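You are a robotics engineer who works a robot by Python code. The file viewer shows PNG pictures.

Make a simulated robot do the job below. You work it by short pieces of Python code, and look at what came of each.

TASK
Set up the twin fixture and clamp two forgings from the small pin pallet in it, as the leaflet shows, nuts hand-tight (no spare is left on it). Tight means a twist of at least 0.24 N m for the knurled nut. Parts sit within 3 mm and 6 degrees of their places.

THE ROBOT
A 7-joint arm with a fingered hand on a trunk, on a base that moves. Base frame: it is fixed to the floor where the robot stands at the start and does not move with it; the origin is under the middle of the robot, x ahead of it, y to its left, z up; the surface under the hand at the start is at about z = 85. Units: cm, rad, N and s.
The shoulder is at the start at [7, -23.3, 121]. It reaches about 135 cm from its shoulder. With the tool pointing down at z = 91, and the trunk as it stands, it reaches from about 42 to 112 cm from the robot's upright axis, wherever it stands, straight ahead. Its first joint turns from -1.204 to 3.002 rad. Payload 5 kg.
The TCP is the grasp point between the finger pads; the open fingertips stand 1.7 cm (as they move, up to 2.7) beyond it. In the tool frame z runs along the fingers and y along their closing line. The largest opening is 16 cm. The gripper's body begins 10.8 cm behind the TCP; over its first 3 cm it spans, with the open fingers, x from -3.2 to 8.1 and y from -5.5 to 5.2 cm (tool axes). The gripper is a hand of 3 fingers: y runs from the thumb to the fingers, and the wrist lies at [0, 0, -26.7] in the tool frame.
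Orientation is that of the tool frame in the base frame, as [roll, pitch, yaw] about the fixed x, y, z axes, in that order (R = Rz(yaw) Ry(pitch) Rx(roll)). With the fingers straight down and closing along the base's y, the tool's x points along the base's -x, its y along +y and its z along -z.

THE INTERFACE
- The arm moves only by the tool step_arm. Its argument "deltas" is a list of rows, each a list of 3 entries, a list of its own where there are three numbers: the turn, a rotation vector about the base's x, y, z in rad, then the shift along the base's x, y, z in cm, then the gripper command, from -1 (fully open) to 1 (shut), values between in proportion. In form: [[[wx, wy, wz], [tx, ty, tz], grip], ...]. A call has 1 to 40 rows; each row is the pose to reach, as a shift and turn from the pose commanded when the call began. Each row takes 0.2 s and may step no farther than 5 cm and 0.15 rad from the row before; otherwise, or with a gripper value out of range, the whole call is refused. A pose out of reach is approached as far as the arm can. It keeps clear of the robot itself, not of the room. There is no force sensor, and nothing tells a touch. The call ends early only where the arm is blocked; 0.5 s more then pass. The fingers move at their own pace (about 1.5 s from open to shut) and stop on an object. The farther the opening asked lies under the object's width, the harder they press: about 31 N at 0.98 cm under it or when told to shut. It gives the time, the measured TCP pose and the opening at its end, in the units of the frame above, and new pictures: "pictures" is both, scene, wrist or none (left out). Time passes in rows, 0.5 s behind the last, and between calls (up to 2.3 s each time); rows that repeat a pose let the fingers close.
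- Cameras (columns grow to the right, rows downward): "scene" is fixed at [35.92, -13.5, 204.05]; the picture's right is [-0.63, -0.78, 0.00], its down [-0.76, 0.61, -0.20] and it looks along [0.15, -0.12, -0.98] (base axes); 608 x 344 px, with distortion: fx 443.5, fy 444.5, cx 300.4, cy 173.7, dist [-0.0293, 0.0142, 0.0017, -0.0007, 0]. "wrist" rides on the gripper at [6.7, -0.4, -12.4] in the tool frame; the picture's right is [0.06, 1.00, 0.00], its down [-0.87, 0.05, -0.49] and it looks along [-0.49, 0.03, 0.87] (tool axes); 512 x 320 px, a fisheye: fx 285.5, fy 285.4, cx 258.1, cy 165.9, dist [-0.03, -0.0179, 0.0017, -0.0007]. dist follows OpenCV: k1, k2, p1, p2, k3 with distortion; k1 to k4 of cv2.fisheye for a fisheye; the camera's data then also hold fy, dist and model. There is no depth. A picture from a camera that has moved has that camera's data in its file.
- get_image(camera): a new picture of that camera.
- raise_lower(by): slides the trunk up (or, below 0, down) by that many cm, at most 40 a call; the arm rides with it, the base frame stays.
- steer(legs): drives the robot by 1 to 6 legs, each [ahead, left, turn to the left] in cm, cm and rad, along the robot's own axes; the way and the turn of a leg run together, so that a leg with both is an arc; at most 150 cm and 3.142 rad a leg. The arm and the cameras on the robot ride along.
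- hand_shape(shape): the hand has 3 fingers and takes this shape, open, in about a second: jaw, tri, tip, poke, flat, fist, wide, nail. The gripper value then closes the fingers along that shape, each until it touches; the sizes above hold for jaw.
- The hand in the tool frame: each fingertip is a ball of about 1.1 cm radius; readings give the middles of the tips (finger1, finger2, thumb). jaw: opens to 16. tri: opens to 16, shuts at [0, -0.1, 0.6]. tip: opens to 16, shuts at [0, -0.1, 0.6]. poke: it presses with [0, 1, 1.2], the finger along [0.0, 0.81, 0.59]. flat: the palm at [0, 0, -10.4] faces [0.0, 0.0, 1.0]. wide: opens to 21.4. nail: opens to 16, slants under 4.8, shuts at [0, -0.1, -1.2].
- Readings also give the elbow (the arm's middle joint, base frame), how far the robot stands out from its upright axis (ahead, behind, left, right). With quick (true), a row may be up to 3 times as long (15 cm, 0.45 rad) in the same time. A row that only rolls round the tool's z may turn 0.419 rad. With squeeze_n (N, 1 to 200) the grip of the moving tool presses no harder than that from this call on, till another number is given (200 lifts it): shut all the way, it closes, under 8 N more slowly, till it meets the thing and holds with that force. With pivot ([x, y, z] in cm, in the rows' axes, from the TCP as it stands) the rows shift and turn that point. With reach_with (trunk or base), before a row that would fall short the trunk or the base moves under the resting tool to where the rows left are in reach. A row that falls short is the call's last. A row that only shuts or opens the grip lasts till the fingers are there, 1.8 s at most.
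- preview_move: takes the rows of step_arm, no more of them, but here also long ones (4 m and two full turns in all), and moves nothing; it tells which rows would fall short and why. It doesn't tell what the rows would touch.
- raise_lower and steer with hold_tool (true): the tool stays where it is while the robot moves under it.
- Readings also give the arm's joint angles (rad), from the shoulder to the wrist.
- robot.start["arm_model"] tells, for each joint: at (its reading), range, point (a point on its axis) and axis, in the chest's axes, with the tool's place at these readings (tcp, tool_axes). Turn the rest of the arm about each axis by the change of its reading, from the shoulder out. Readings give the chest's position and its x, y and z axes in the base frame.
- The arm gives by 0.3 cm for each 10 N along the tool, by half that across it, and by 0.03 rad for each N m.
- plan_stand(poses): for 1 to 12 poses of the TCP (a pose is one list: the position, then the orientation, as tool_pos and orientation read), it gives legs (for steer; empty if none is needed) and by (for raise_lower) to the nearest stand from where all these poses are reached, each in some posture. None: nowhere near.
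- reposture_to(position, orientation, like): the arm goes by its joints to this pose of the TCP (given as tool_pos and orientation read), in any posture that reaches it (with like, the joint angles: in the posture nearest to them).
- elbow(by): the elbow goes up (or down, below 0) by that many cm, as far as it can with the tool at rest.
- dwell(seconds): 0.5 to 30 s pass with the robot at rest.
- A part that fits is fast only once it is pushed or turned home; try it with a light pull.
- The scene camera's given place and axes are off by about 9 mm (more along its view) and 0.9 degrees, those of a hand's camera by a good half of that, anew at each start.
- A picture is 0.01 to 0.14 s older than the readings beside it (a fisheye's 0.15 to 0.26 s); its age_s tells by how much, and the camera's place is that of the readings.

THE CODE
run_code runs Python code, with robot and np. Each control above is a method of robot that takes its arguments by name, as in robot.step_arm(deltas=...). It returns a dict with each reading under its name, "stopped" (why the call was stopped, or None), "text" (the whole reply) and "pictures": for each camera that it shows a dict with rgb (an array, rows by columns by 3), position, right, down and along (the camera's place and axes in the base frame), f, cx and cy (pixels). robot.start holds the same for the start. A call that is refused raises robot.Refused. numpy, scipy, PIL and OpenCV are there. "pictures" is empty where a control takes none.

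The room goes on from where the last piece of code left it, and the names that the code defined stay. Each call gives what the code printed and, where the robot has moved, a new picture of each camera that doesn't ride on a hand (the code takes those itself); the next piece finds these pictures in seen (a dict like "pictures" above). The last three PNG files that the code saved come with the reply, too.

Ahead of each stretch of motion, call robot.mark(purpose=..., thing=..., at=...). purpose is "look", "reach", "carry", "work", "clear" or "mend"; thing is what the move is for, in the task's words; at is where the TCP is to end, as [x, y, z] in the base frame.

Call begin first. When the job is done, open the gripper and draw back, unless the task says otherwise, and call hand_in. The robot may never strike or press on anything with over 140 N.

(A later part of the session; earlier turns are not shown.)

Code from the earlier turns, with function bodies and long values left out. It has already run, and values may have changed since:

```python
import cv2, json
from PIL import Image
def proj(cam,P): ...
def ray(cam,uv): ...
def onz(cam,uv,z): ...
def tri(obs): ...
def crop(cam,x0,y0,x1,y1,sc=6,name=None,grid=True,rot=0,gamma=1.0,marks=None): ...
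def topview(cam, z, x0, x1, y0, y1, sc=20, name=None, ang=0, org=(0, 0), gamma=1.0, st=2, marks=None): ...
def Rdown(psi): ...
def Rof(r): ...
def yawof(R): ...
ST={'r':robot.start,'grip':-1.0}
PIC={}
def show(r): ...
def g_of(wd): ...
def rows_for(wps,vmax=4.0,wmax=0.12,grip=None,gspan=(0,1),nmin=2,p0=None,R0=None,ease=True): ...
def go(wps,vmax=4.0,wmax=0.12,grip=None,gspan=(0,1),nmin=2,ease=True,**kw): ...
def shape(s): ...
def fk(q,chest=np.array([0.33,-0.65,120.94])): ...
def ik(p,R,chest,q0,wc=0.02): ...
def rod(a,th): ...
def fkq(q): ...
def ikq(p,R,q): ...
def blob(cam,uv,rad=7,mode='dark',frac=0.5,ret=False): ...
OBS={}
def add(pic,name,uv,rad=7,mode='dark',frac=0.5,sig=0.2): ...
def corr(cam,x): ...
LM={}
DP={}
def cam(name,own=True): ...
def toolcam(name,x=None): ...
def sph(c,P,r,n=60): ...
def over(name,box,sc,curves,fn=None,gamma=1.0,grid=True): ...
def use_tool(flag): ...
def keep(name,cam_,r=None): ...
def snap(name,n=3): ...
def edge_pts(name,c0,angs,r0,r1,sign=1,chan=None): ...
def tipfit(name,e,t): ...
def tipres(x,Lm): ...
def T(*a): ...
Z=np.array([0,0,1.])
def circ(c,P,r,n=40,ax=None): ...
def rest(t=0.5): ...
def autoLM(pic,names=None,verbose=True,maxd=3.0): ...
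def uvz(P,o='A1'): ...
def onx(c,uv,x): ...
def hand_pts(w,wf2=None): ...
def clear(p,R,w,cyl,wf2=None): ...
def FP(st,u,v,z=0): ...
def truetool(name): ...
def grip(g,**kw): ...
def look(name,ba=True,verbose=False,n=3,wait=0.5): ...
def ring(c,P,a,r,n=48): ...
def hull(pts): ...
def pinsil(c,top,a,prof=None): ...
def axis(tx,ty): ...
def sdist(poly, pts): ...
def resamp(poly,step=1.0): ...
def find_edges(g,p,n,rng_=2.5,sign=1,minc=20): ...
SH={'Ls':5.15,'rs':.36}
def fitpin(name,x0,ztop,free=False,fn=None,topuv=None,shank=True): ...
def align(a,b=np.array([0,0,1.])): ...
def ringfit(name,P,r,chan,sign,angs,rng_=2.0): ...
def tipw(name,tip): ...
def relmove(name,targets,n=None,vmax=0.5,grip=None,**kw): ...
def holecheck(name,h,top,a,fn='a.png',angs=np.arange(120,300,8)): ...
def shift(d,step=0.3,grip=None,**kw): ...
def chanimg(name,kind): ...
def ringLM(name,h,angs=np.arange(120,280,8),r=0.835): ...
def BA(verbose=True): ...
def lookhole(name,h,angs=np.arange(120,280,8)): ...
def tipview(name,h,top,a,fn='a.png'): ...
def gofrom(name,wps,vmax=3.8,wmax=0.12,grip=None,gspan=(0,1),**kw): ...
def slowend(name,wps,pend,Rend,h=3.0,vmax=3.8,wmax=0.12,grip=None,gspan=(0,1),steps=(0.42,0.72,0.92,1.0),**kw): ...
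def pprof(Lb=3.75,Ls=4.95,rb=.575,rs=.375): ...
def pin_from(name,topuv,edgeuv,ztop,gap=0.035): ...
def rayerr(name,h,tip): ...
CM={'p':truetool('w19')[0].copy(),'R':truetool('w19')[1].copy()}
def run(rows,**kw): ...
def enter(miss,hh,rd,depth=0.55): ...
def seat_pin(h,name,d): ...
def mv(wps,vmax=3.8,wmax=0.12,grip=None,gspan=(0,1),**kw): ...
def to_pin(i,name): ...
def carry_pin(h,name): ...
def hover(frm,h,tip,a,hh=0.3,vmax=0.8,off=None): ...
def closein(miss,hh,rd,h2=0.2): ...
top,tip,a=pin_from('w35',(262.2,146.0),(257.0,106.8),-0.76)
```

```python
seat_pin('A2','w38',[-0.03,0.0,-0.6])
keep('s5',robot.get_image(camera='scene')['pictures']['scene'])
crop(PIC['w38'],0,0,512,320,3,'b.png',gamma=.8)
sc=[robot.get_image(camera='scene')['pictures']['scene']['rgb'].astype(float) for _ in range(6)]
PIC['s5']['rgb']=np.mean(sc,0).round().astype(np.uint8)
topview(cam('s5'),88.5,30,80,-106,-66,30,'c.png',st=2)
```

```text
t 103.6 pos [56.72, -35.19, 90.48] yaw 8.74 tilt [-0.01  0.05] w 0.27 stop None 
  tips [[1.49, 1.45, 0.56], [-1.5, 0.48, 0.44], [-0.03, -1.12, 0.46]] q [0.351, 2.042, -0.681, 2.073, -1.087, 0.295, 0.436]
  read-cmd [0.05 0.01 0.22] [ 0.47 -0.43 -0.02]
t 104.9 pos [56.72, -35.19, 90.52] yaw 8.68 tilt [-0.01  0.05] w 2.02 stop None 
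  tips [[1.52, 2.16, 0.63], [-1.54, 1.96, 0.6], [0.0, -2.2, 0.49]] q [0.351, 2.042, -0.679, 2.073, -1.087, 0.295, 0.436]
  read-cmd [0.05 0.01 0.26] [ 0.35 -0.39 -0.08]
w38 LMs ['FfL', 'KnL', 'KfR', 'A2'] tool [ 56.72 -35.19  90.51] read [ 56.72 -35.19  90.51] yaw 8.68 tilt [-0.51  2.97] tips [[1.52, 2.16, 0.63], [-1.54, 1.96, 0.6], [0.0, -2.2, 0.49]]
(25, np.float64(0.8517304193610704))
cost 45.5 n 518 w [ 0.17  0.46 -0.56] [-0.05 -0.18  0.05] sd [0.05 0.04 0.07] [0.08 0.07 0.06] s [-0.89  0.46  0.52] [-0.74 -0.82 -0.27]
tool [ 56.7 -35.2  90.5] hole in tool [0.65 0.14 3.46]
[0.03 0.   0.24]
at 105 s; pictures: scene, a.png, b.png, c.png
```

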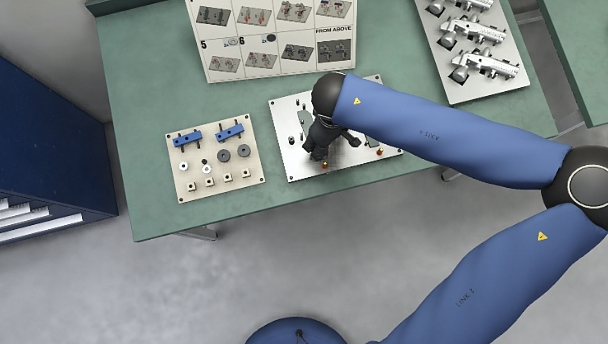

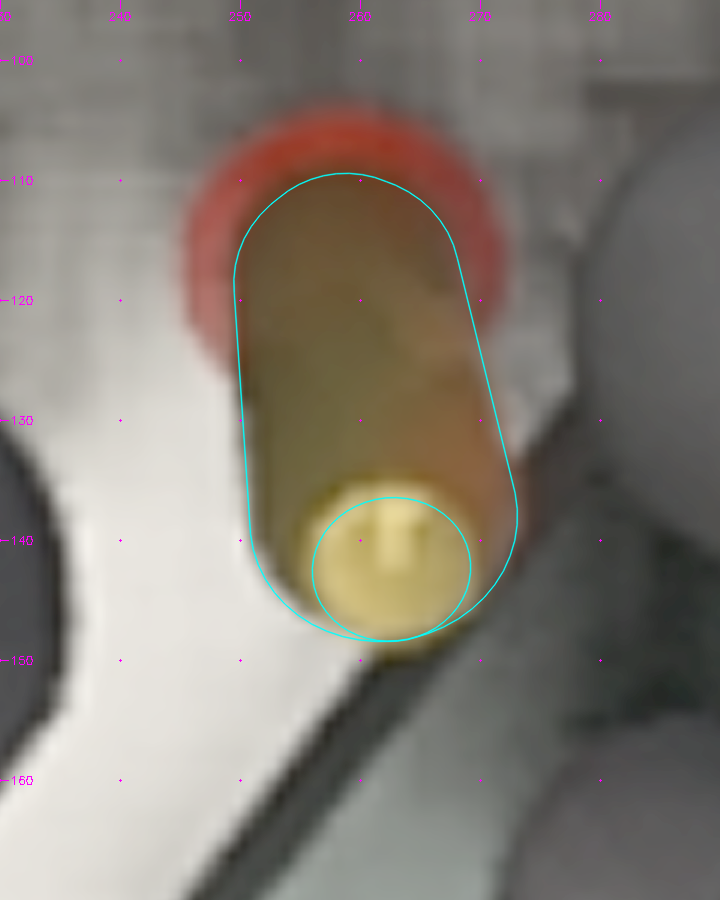

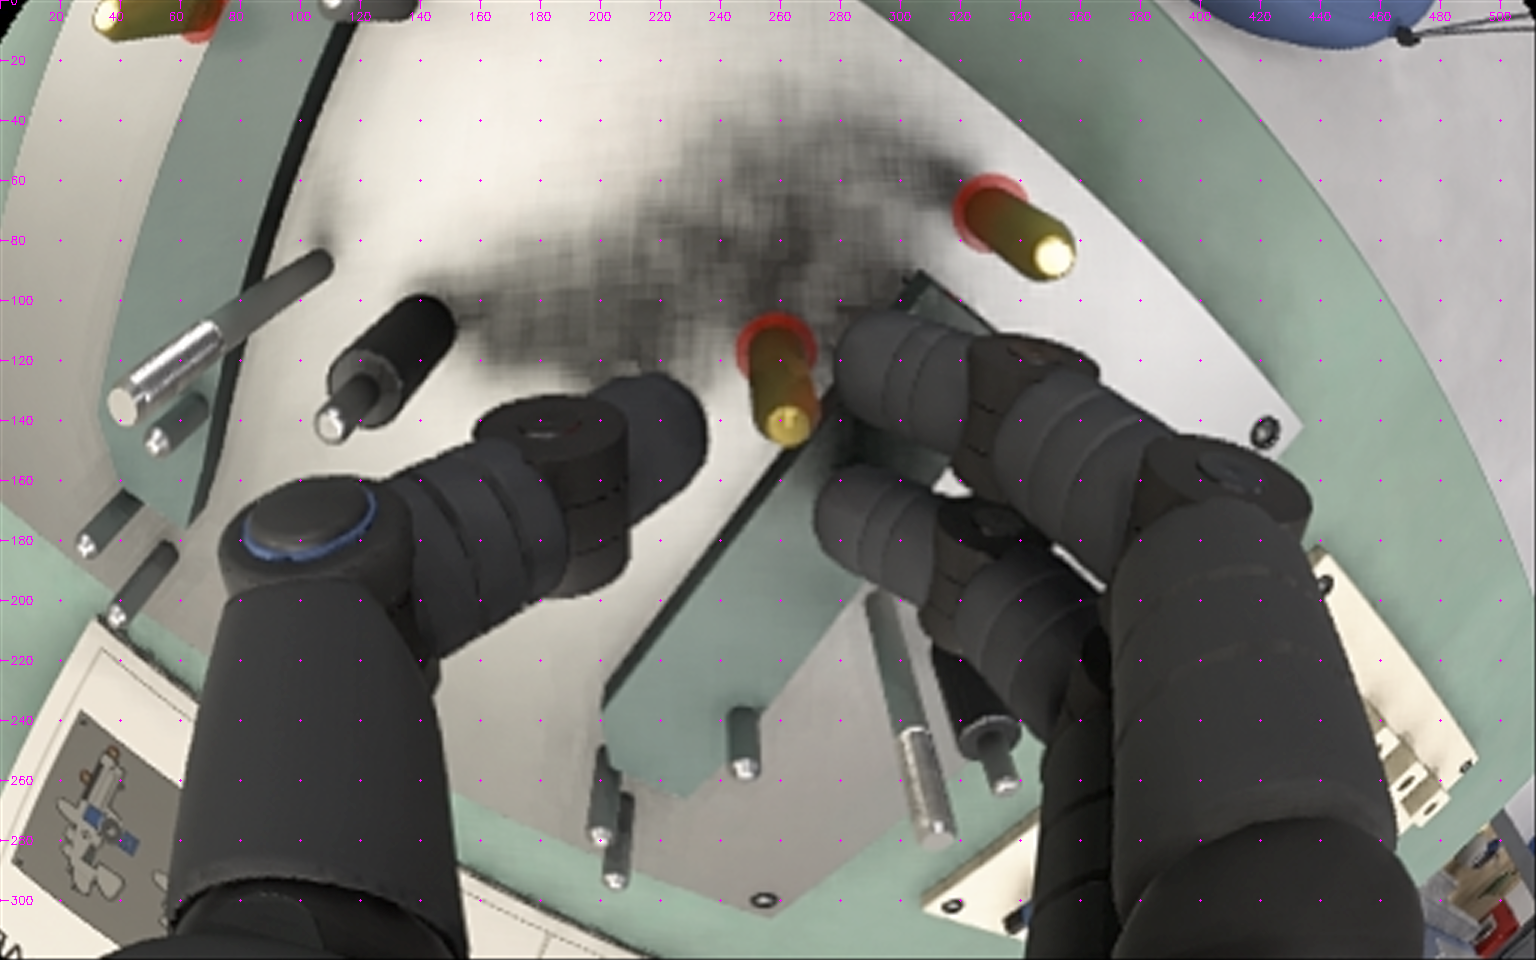

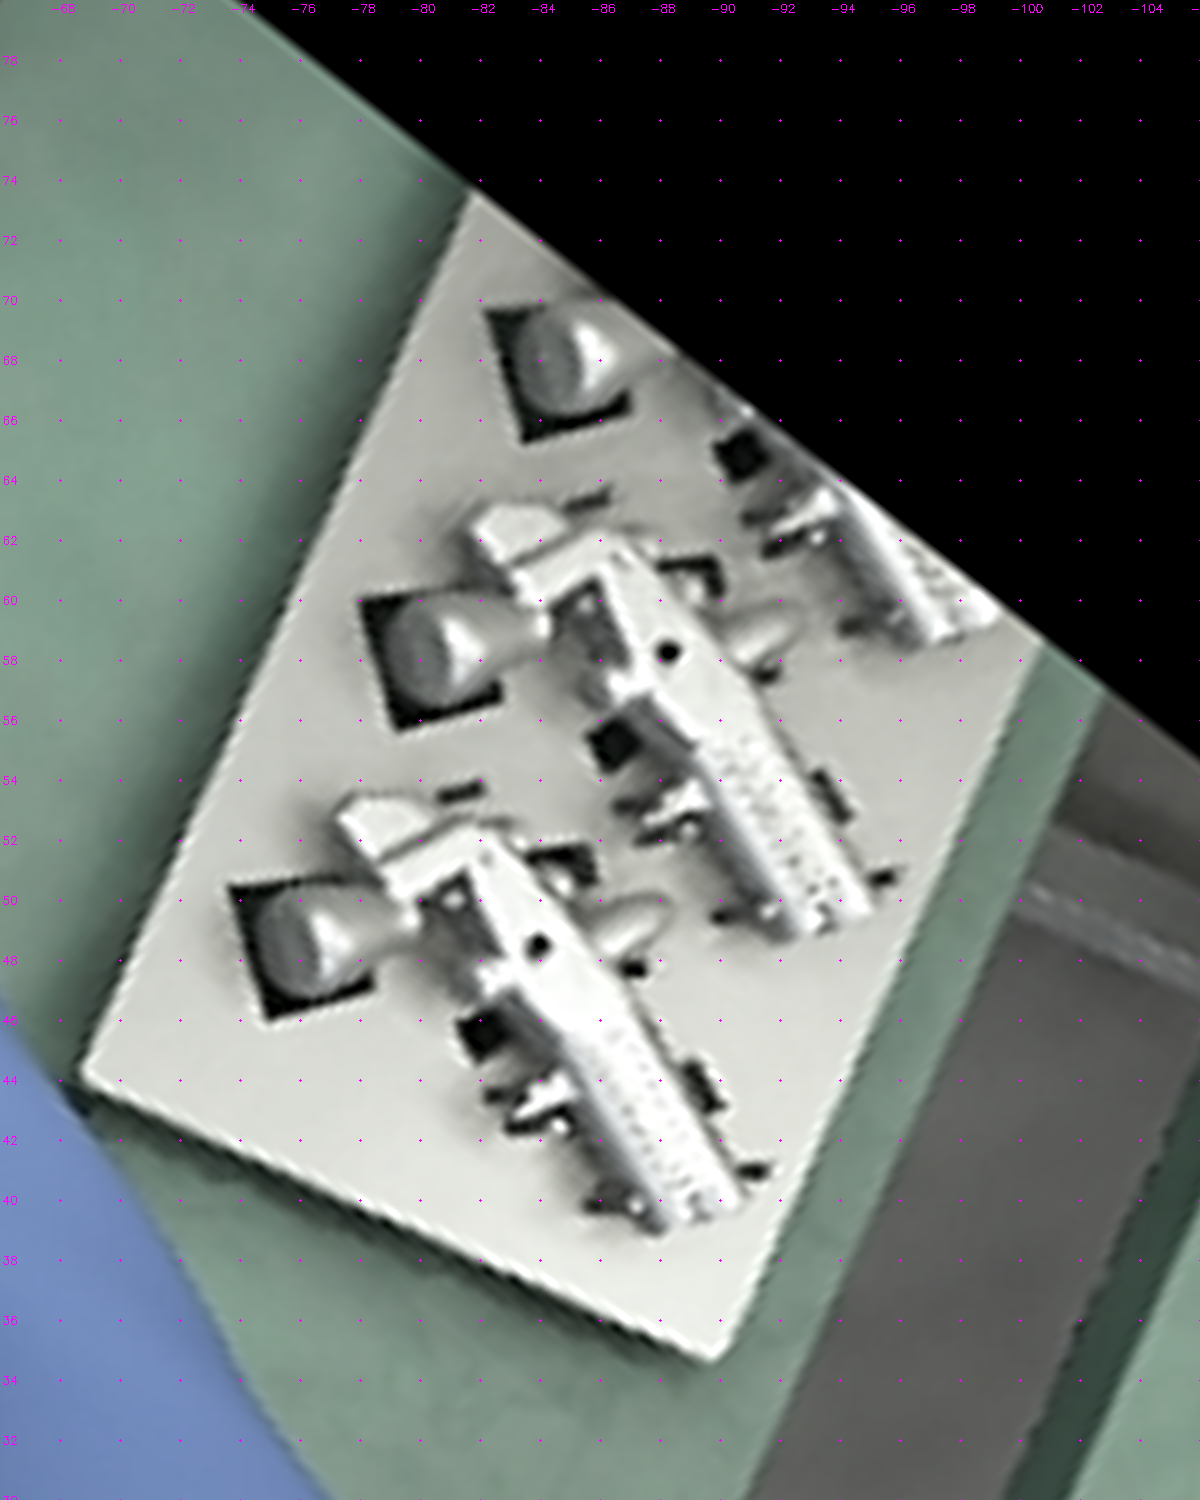

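```python
cs=[T('w1',a_,'w0',b_) for a_,b_ in (((196.3,231.2),(221.6,118.8)),((255.6,240.8),(267,148.3)),((251,283.6),(256.5,180.5)),((189,274.2),(204.4,149.6)))]
for c_ in cs: print(c_)
LC=np.array([c_[0] for c_ in cs])  # nearR, nearL, farL, farR as printed
print([np.linalg.norm(LC[i]-LC[(i+1)%4]) for i in range(4)])
ex=((LC[1]-LC[0])+(LC[2]-LC[3]))/2; ey=((LC[3]-LC[0])+(LC[2]-LC[1]))/2; cen=LC.mean(0)
def leaf(name,sc=40,u0=-4,u1=24,v0=-23,v1=13):
    # fixture frame about A1: plate spans u -1.75..21.85, v -21.6..10.4
    uu,vv=np.meshgrid(u1-np.arange(int((u1-u0)*sc))/sc,v1-np.arange(int((v1-v0)*sc))/sc,indexing='ij')
    P=cen+((vv-VC)/32.0)[...,None]*ex+((uu-UC)/23.6)[...,None]*ey
    uv=proj(cam(name),P.reshape(-1,3)).reshape(*uu.shape,2).astype(np.float32)
    return cv2.remap(PIC[name]['rgb'],uv[...,0],uv[...,1],cv2.INTER_LANCZOS4)
UC,VC,_=uvz(np.mean([LM[n] for n in('FfR','FfL','FnL','FnR')],0)); print(UC,VC)
A=leaf('w38');B=leaf('w1')
Image.fromarray(A).save('a.png'); Image.fromarray(B).save('b.png')
```

```text
(array([ 71.06, -55.85,  88.31]), [[0.2, 0.1], [-0.1, -0.2]])
(array([ 75.98, -48.28,  88.09]), [[-0.0, -0.0], [0.0, 0.0]])
(array([ 78.48, -49.86,  94.22]), [[0.2, 0.1], [-0.1, -0.2]])
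(array([ 73.82, -57.62,  94.12]), [[-0.3, -0.2], [0.2, 0.2]])
[np.float64(9.03819829265885), np.float64(6.797927420877771), np.float64(9.055715062217232), np.float64(6.669866877963165)]
10.023384030596134 -5.58977106394898
at 105 s; pictures: a.png, b.png
```

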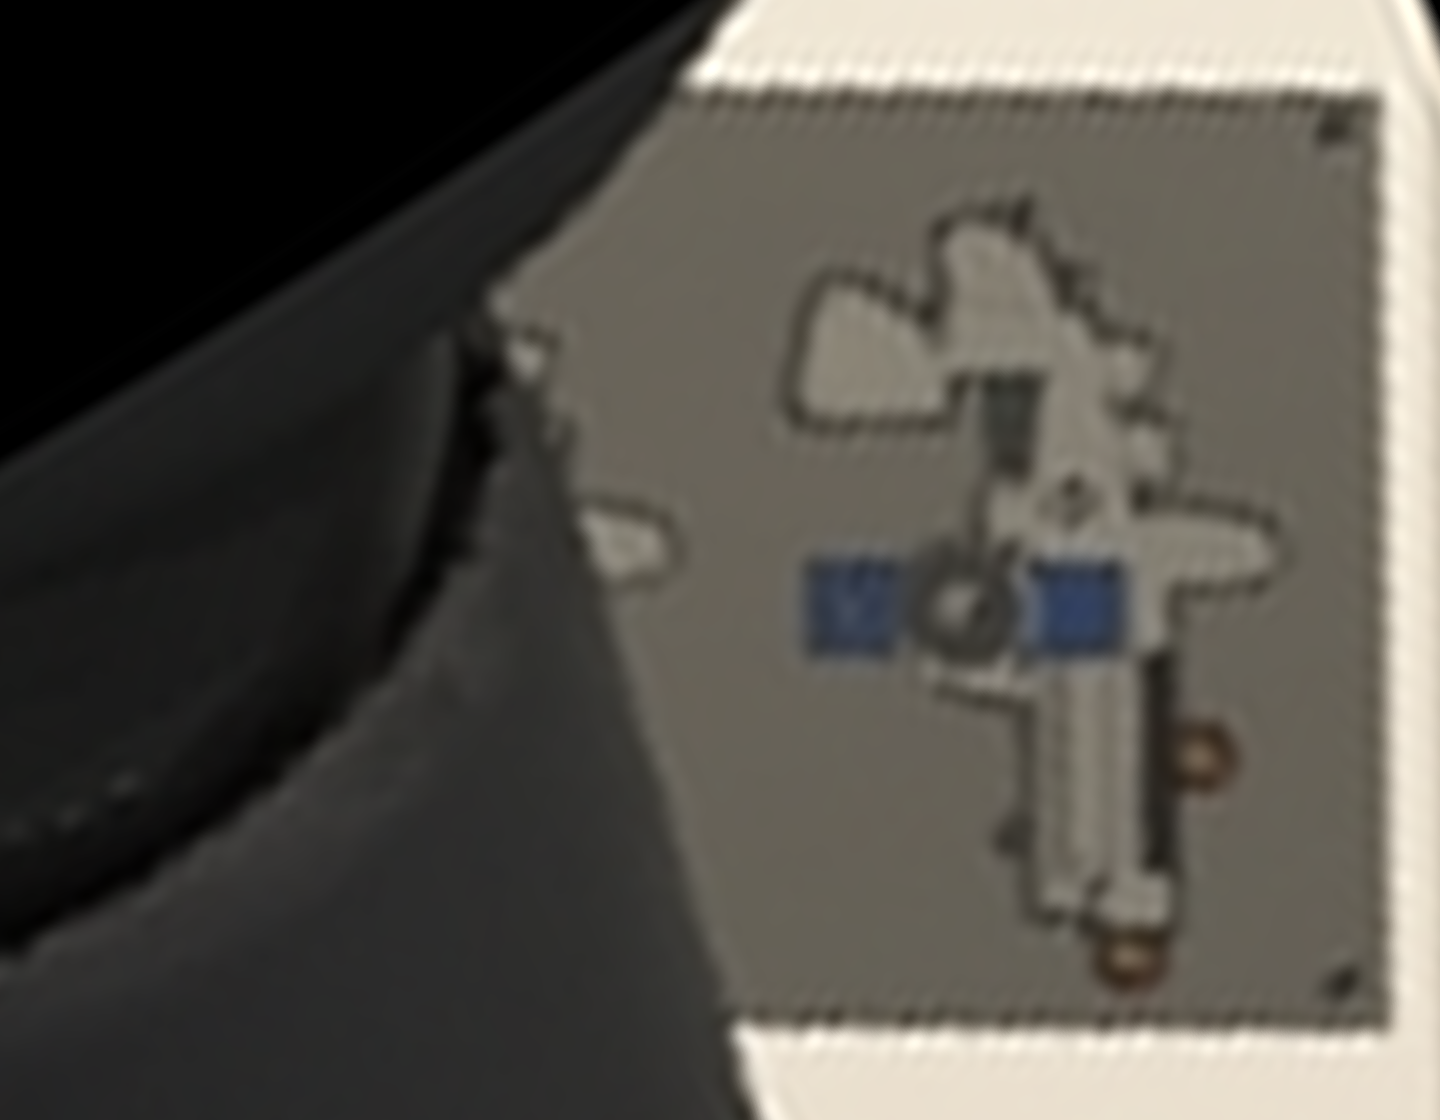

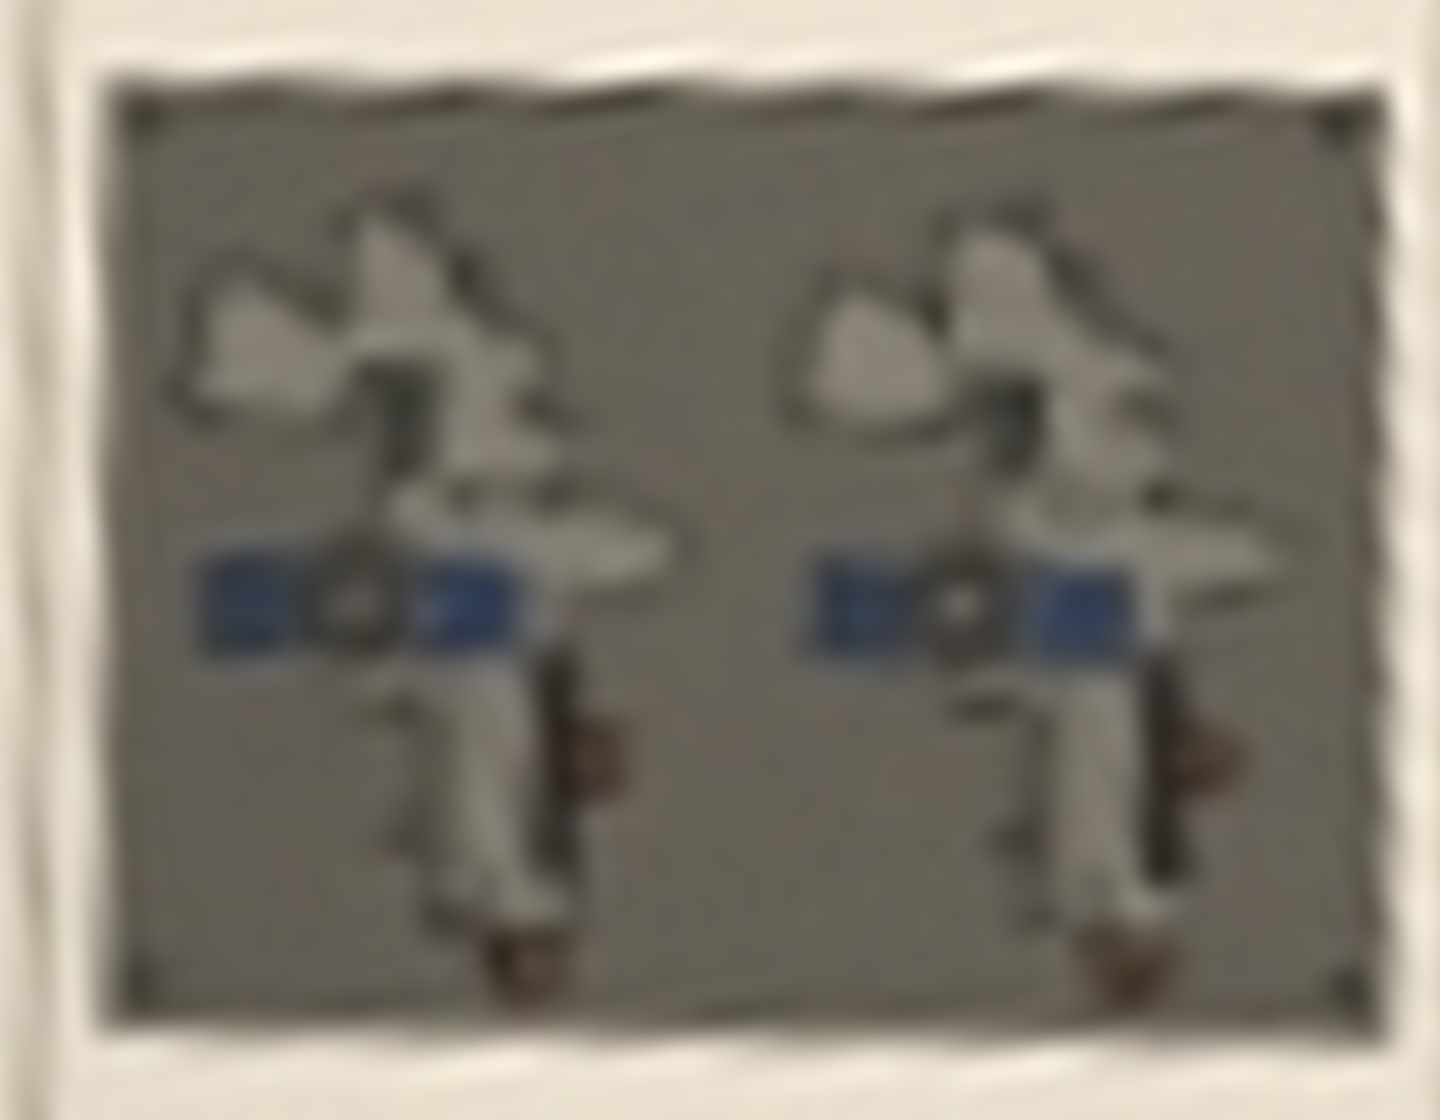

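```python
CM['p']+=np.array([0.03,0.02,0.04])
FY=np.radians(32.5)
p0=CM['p'].copy()
robot.mark(purpose='reach',thing='forging',at=[46,-86,90])
wps=[(p0+5*Z,None),([54.5,-43,101],Rdown(np.radians(12))),([47.5,-74,103],Rdown(np.radians(20)))]
rows=rows_for(wps,4.0,0.12,-1.0,(0.3,0.6),p0=CM['p'],R0=CM['R']); print(robot.preview_move(deltas=rows)['text'])
run(rows); shape('jaw')
c=look('f1',n=5); crop(c,0,0,512,320,3.4,'a.png')
```

```text
every row is in reach
fingertips at the last pose, as now bent (base frame): [[45.4, -72.5, 102.4], [48.2, -71.6, 102.4], [48.2, -76.1, 102.5]]
t 108.7 pos [47.13, -73.99, 103.15] yaw 20.09 tilt [0.01 0.  ] w 15.92 stop None 
  tips [[1.48, 8.99, 0.67], [-1.45, 8.98, 0.57], [0.07, -9.2, 0.51]] q [0.33, 2.227, -1.058, 1.398, -1.019, 0.712, -0.508]
  read-cmd [-0.37  0.01  0.15] [ 0.26 -0.45  0.09]
t 109.6 pos [47.16, -73.96, 103.14] yaw 19.86 tilt [0.01 0.  ] w 15.92 stop None 
  tips [[1.48, 8.99, 0.67], [-1.45, 8.98, 0.57], [0.07, -9.2, 0.51]] q [0.332, 2.229, -1.058, 1.4, -1.019, 0.71, -0.506]
cost 64.2 n 530 w [ 0.18  0.43 -0.57] [-0.15 -0.23  0.01] sd [0.05 0.04 0.07] [0.08 0.06 0.05] s [-0.9   0.78  0.54] [-0.58 -0.8  -0.27]
f1 LMs ['FfR', 'FnR', 'KnL'] tool [ 47.14 -74.03 103.11] read [ 47.16 -73.97 103.14] yaw 20.04 tilt [0.56 0.06] tips [[1.48, 8.99, 0.67], [-1.45, 8.98, 0.57], [0.07, -9.2, 0.51]]
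at 110 s; pictures: scene, a.png
```

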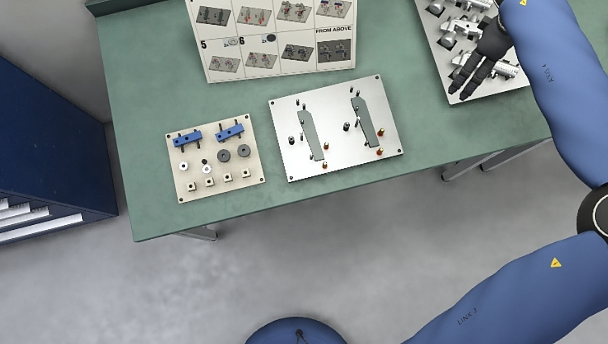

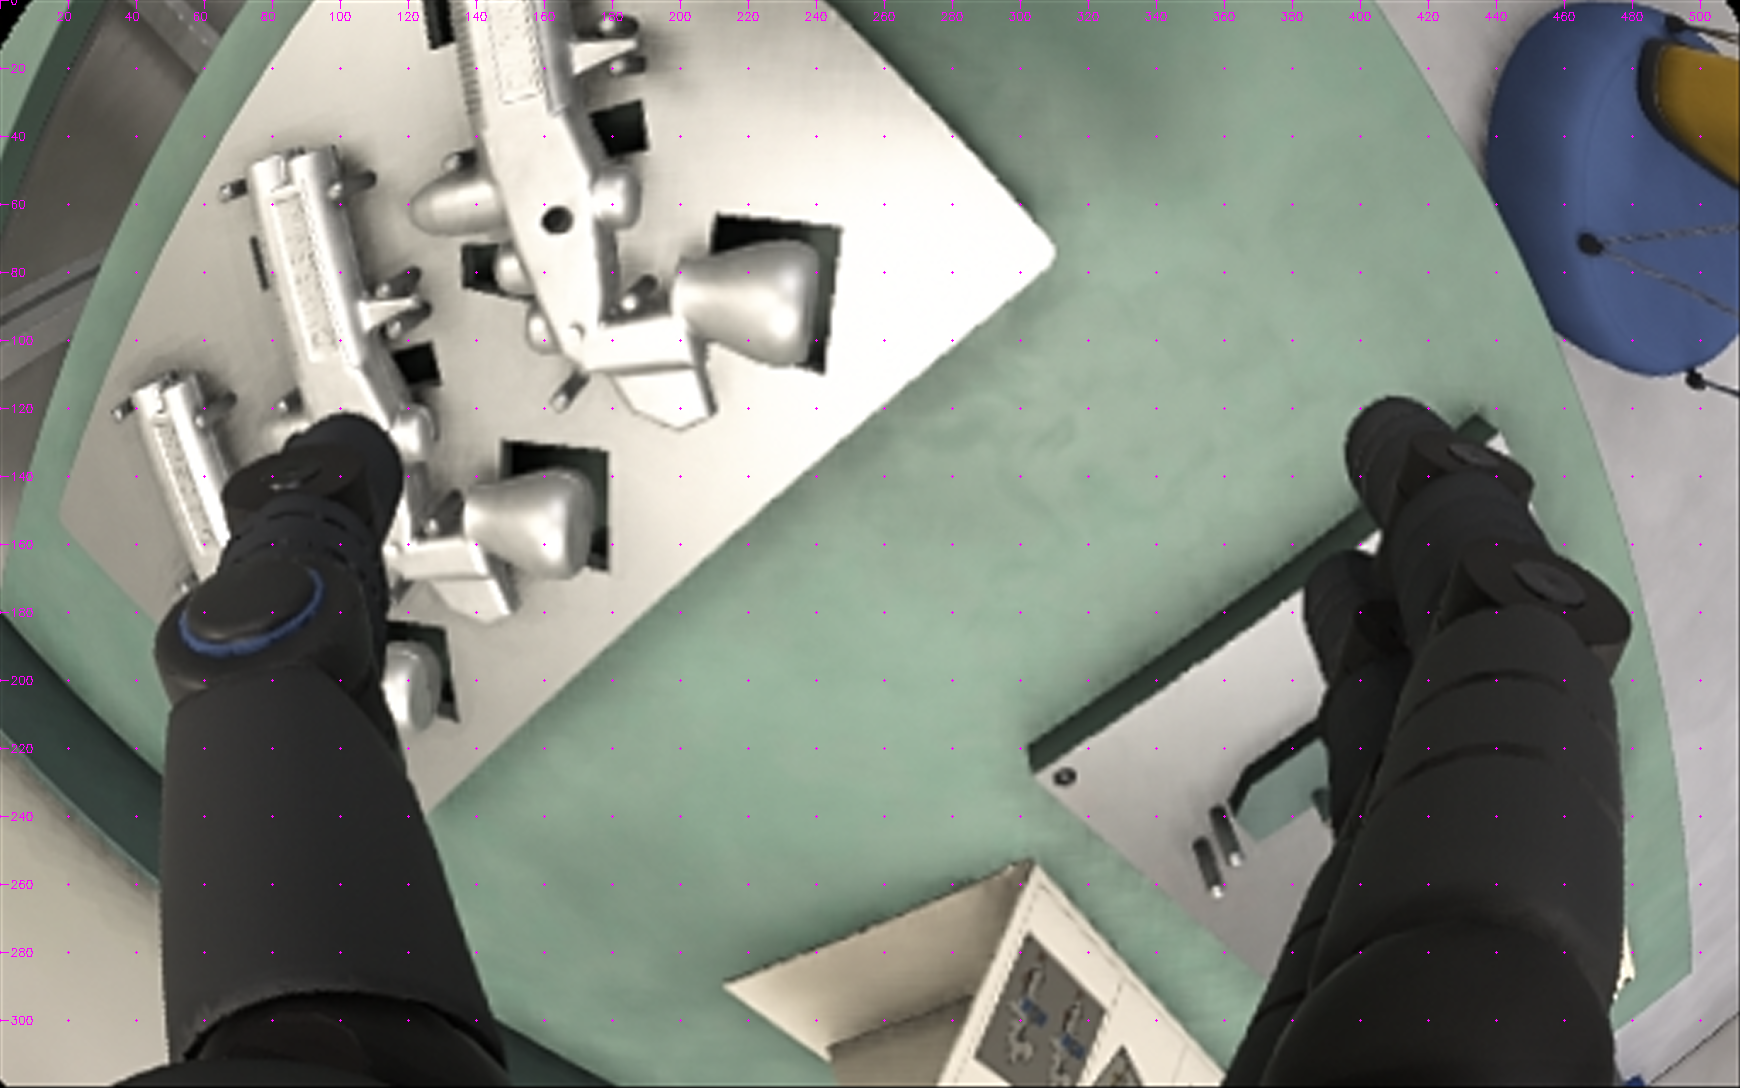

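```python
for k in [('f1','FnR'),('f1','KnL')]: OBS.pop(k,None)
for k in [k for k in OBS if k[1]=='KnL' and k[0] not in('w0','w2','w3','w4','w5','w6','w7','s0')]: del OBS[k]
DP.pop('f1',None); BA(False)
mv([([43.8,-88.0,100.5],Rdown(FY))],vmax=3.5)
c=look('f2',n=5,ba=False)
for k in [k for k in OBS if k[0]=='f2' and k[1]!='FfR']: del OBS[k]
crop(c,0,0,512,320,3.4,'a.png'); crop(c,170,0,390,215,7,'b.png',gamma=1.5)
```

```text
cost 45.7 n 526 w [ 0.17  0.45 -0.56] [-0.06 -0.18  0.05] sd [0.05 0.04 0.07] [0.08 0.06 0.05] s [-0.89  0.49  0.51] [-0.72 -0.81 -0.27]
t 112.0 pos [43.48, -88.03, 100.72] yaw 32.12 tilt [0.   0.01] w 15.92 stop None 
  tips [[1.48, 8.99, 0.67], [-1.45, 8.98, 0.57], [0.07, -9.2, 0.51]] q [0.127, 2.087, -1.189, 0.986, -0.88, 0.97, -0.881]
  read-cmd [-0.32 -0.03  0.22] [ 0.5  -0.09 -0.38]
f2 LMs ['FfR'] tool [ 43.51 -88.03 100.7 ] read [ 43.51 -88.03 100.7 ] yaw 32.12 tilt [0.09 0.5 ] tips [[1.48, 8.99, 0.67], [-1.45, 8.98, 0.57], [0.07, -9.2, 0.51]]
at 113 s; pictures: scene, a.png, b.png
```

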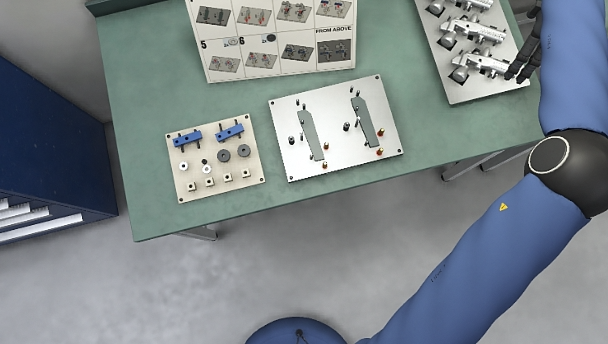

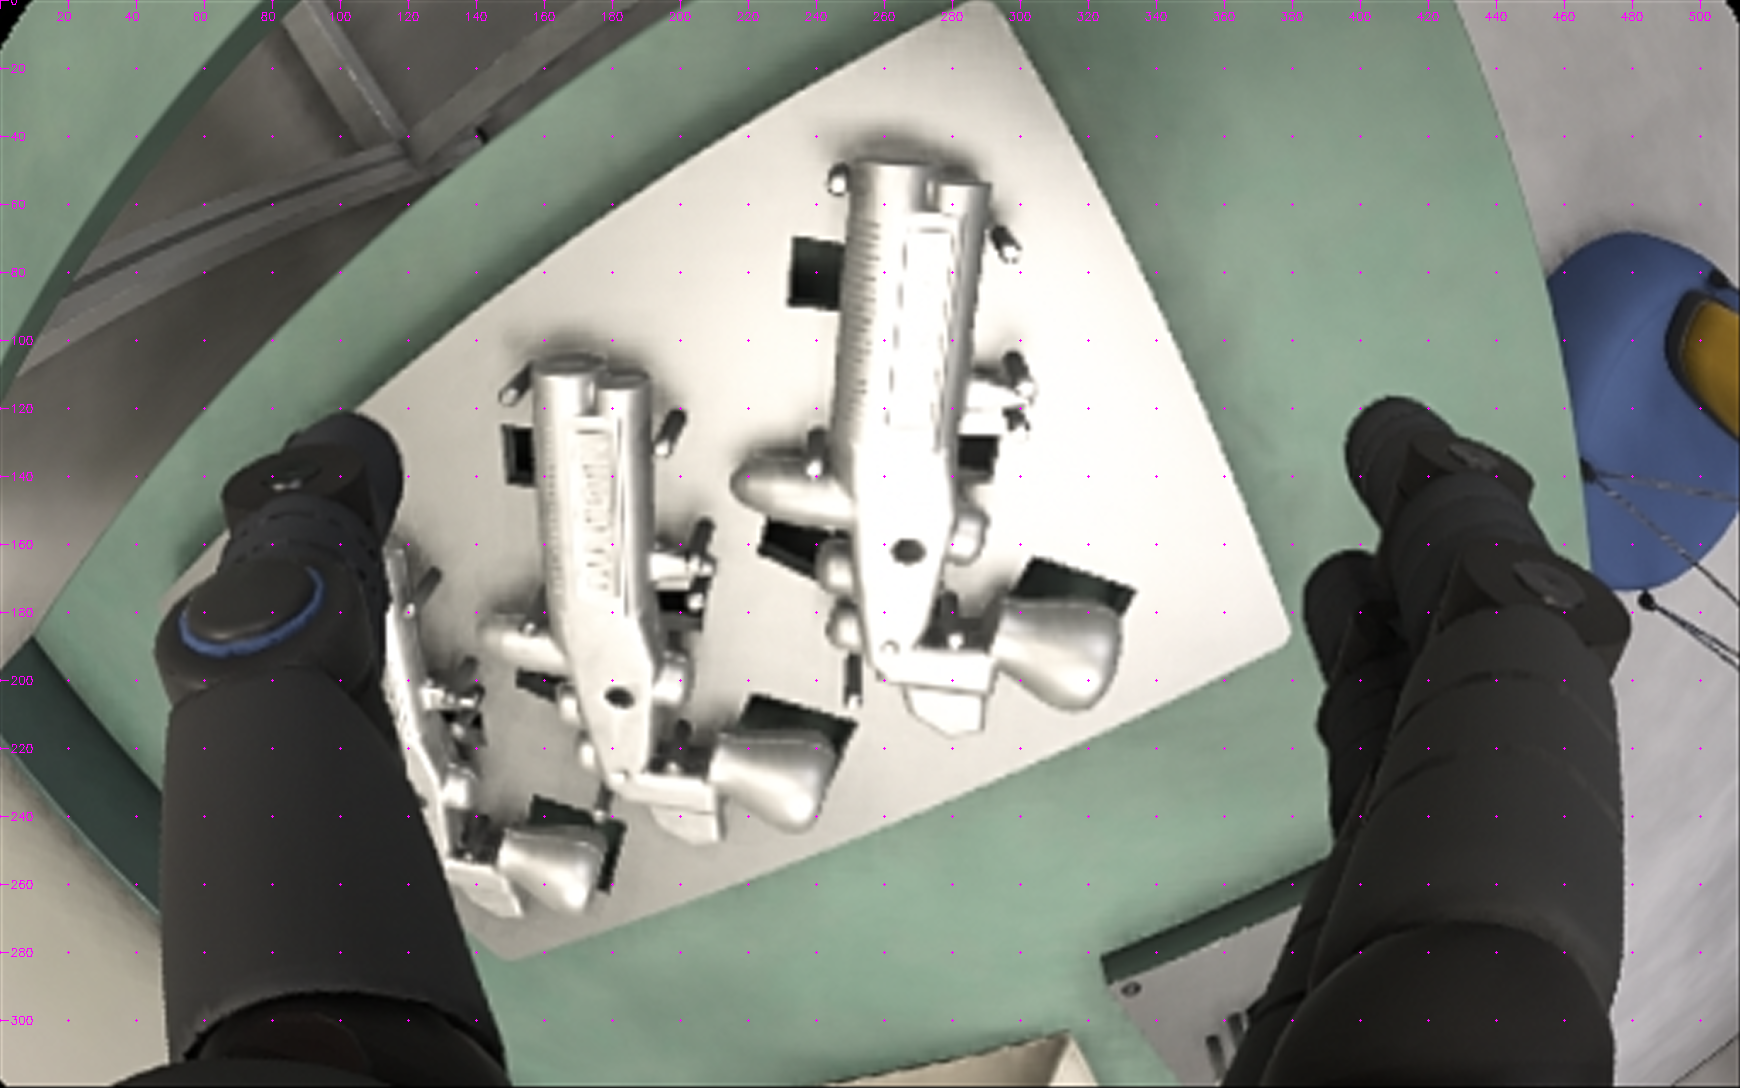

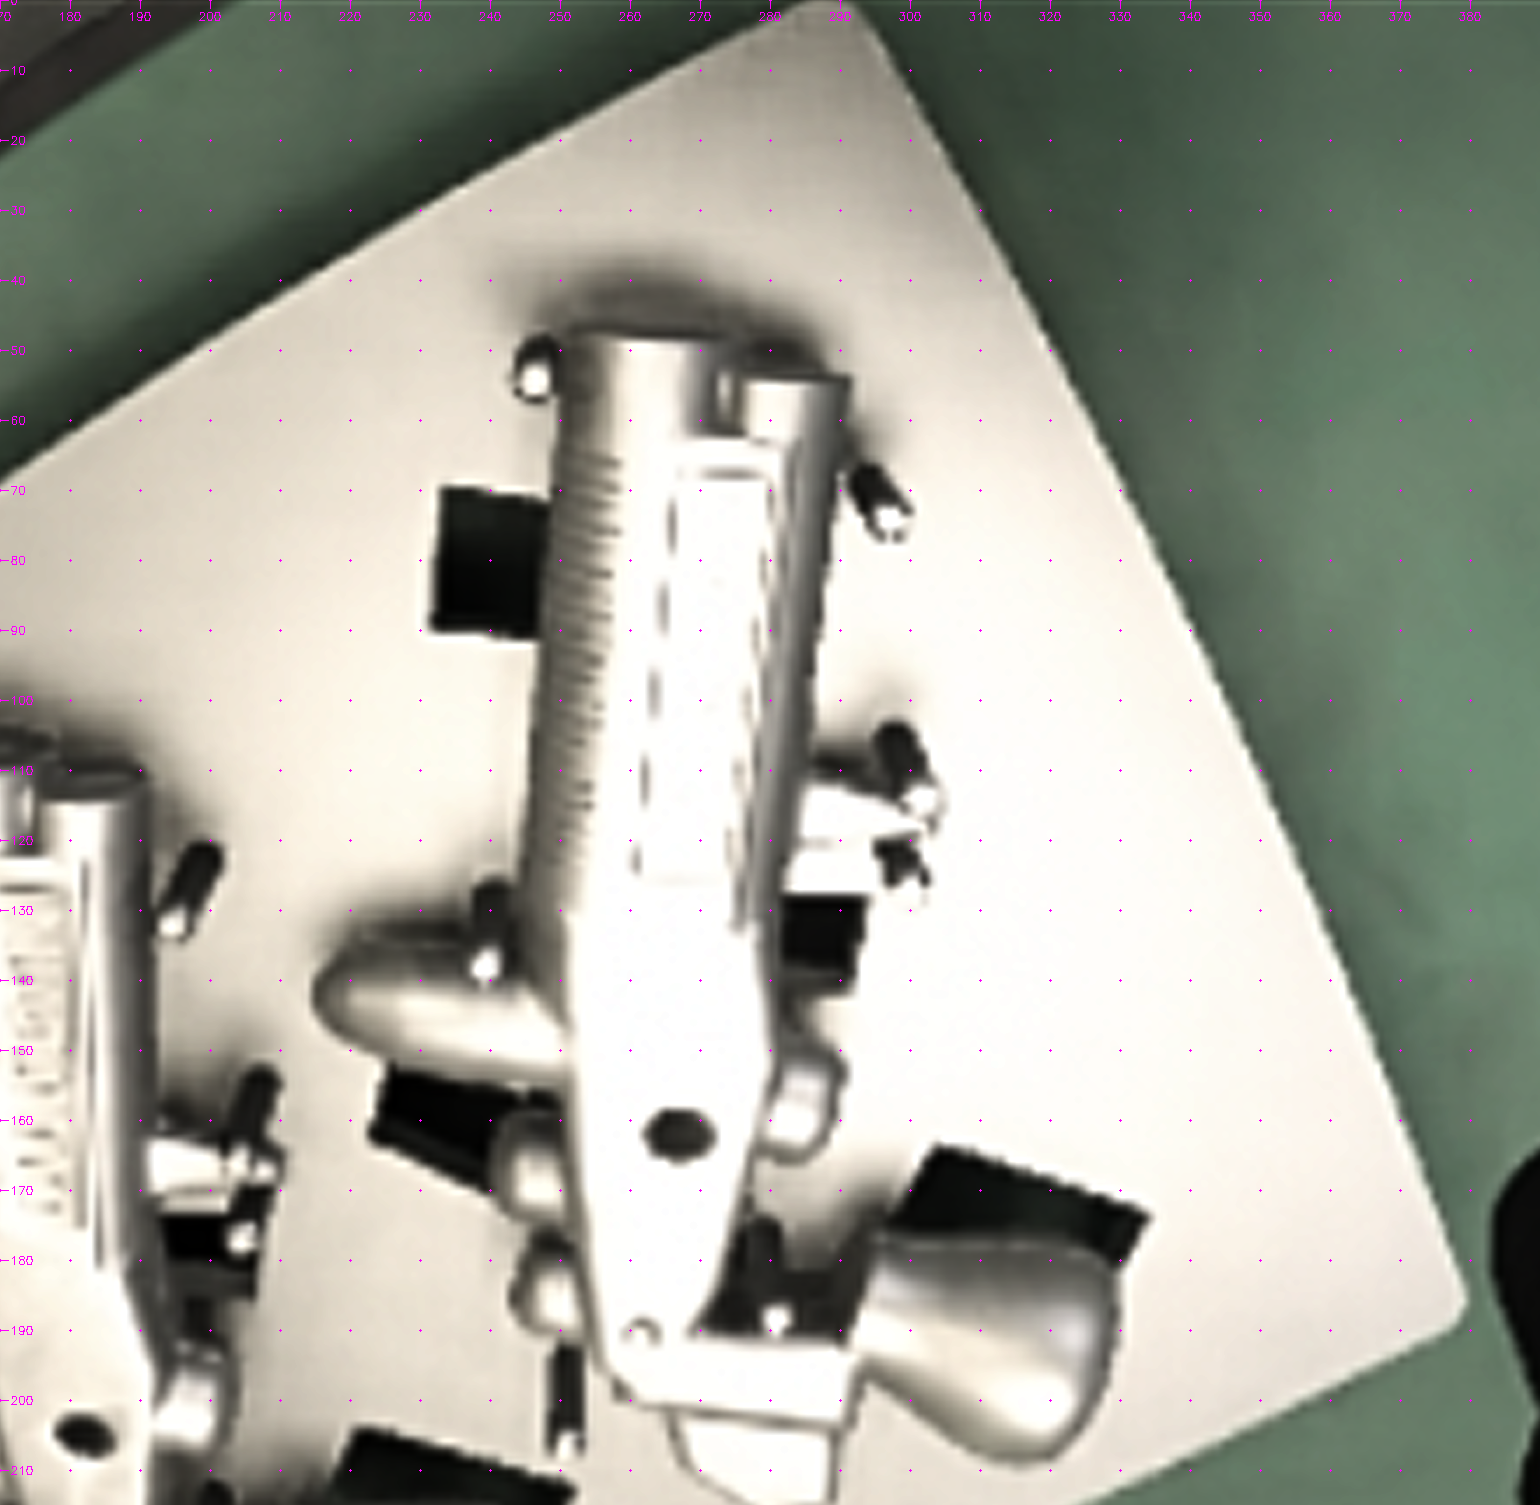

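```python
crop(PIC['f1'],110,0,260,140,11,'a.png',gamma=1.6); crop(PIC['f1'],55,35,185,190,9,'b.png',gamma=1.6); crop(PIC['f2'],135,95,260,255,9,'c.png',gamma=1.6)
```

```text
at 113 s; pictures: a.png, b.png, c.png
```

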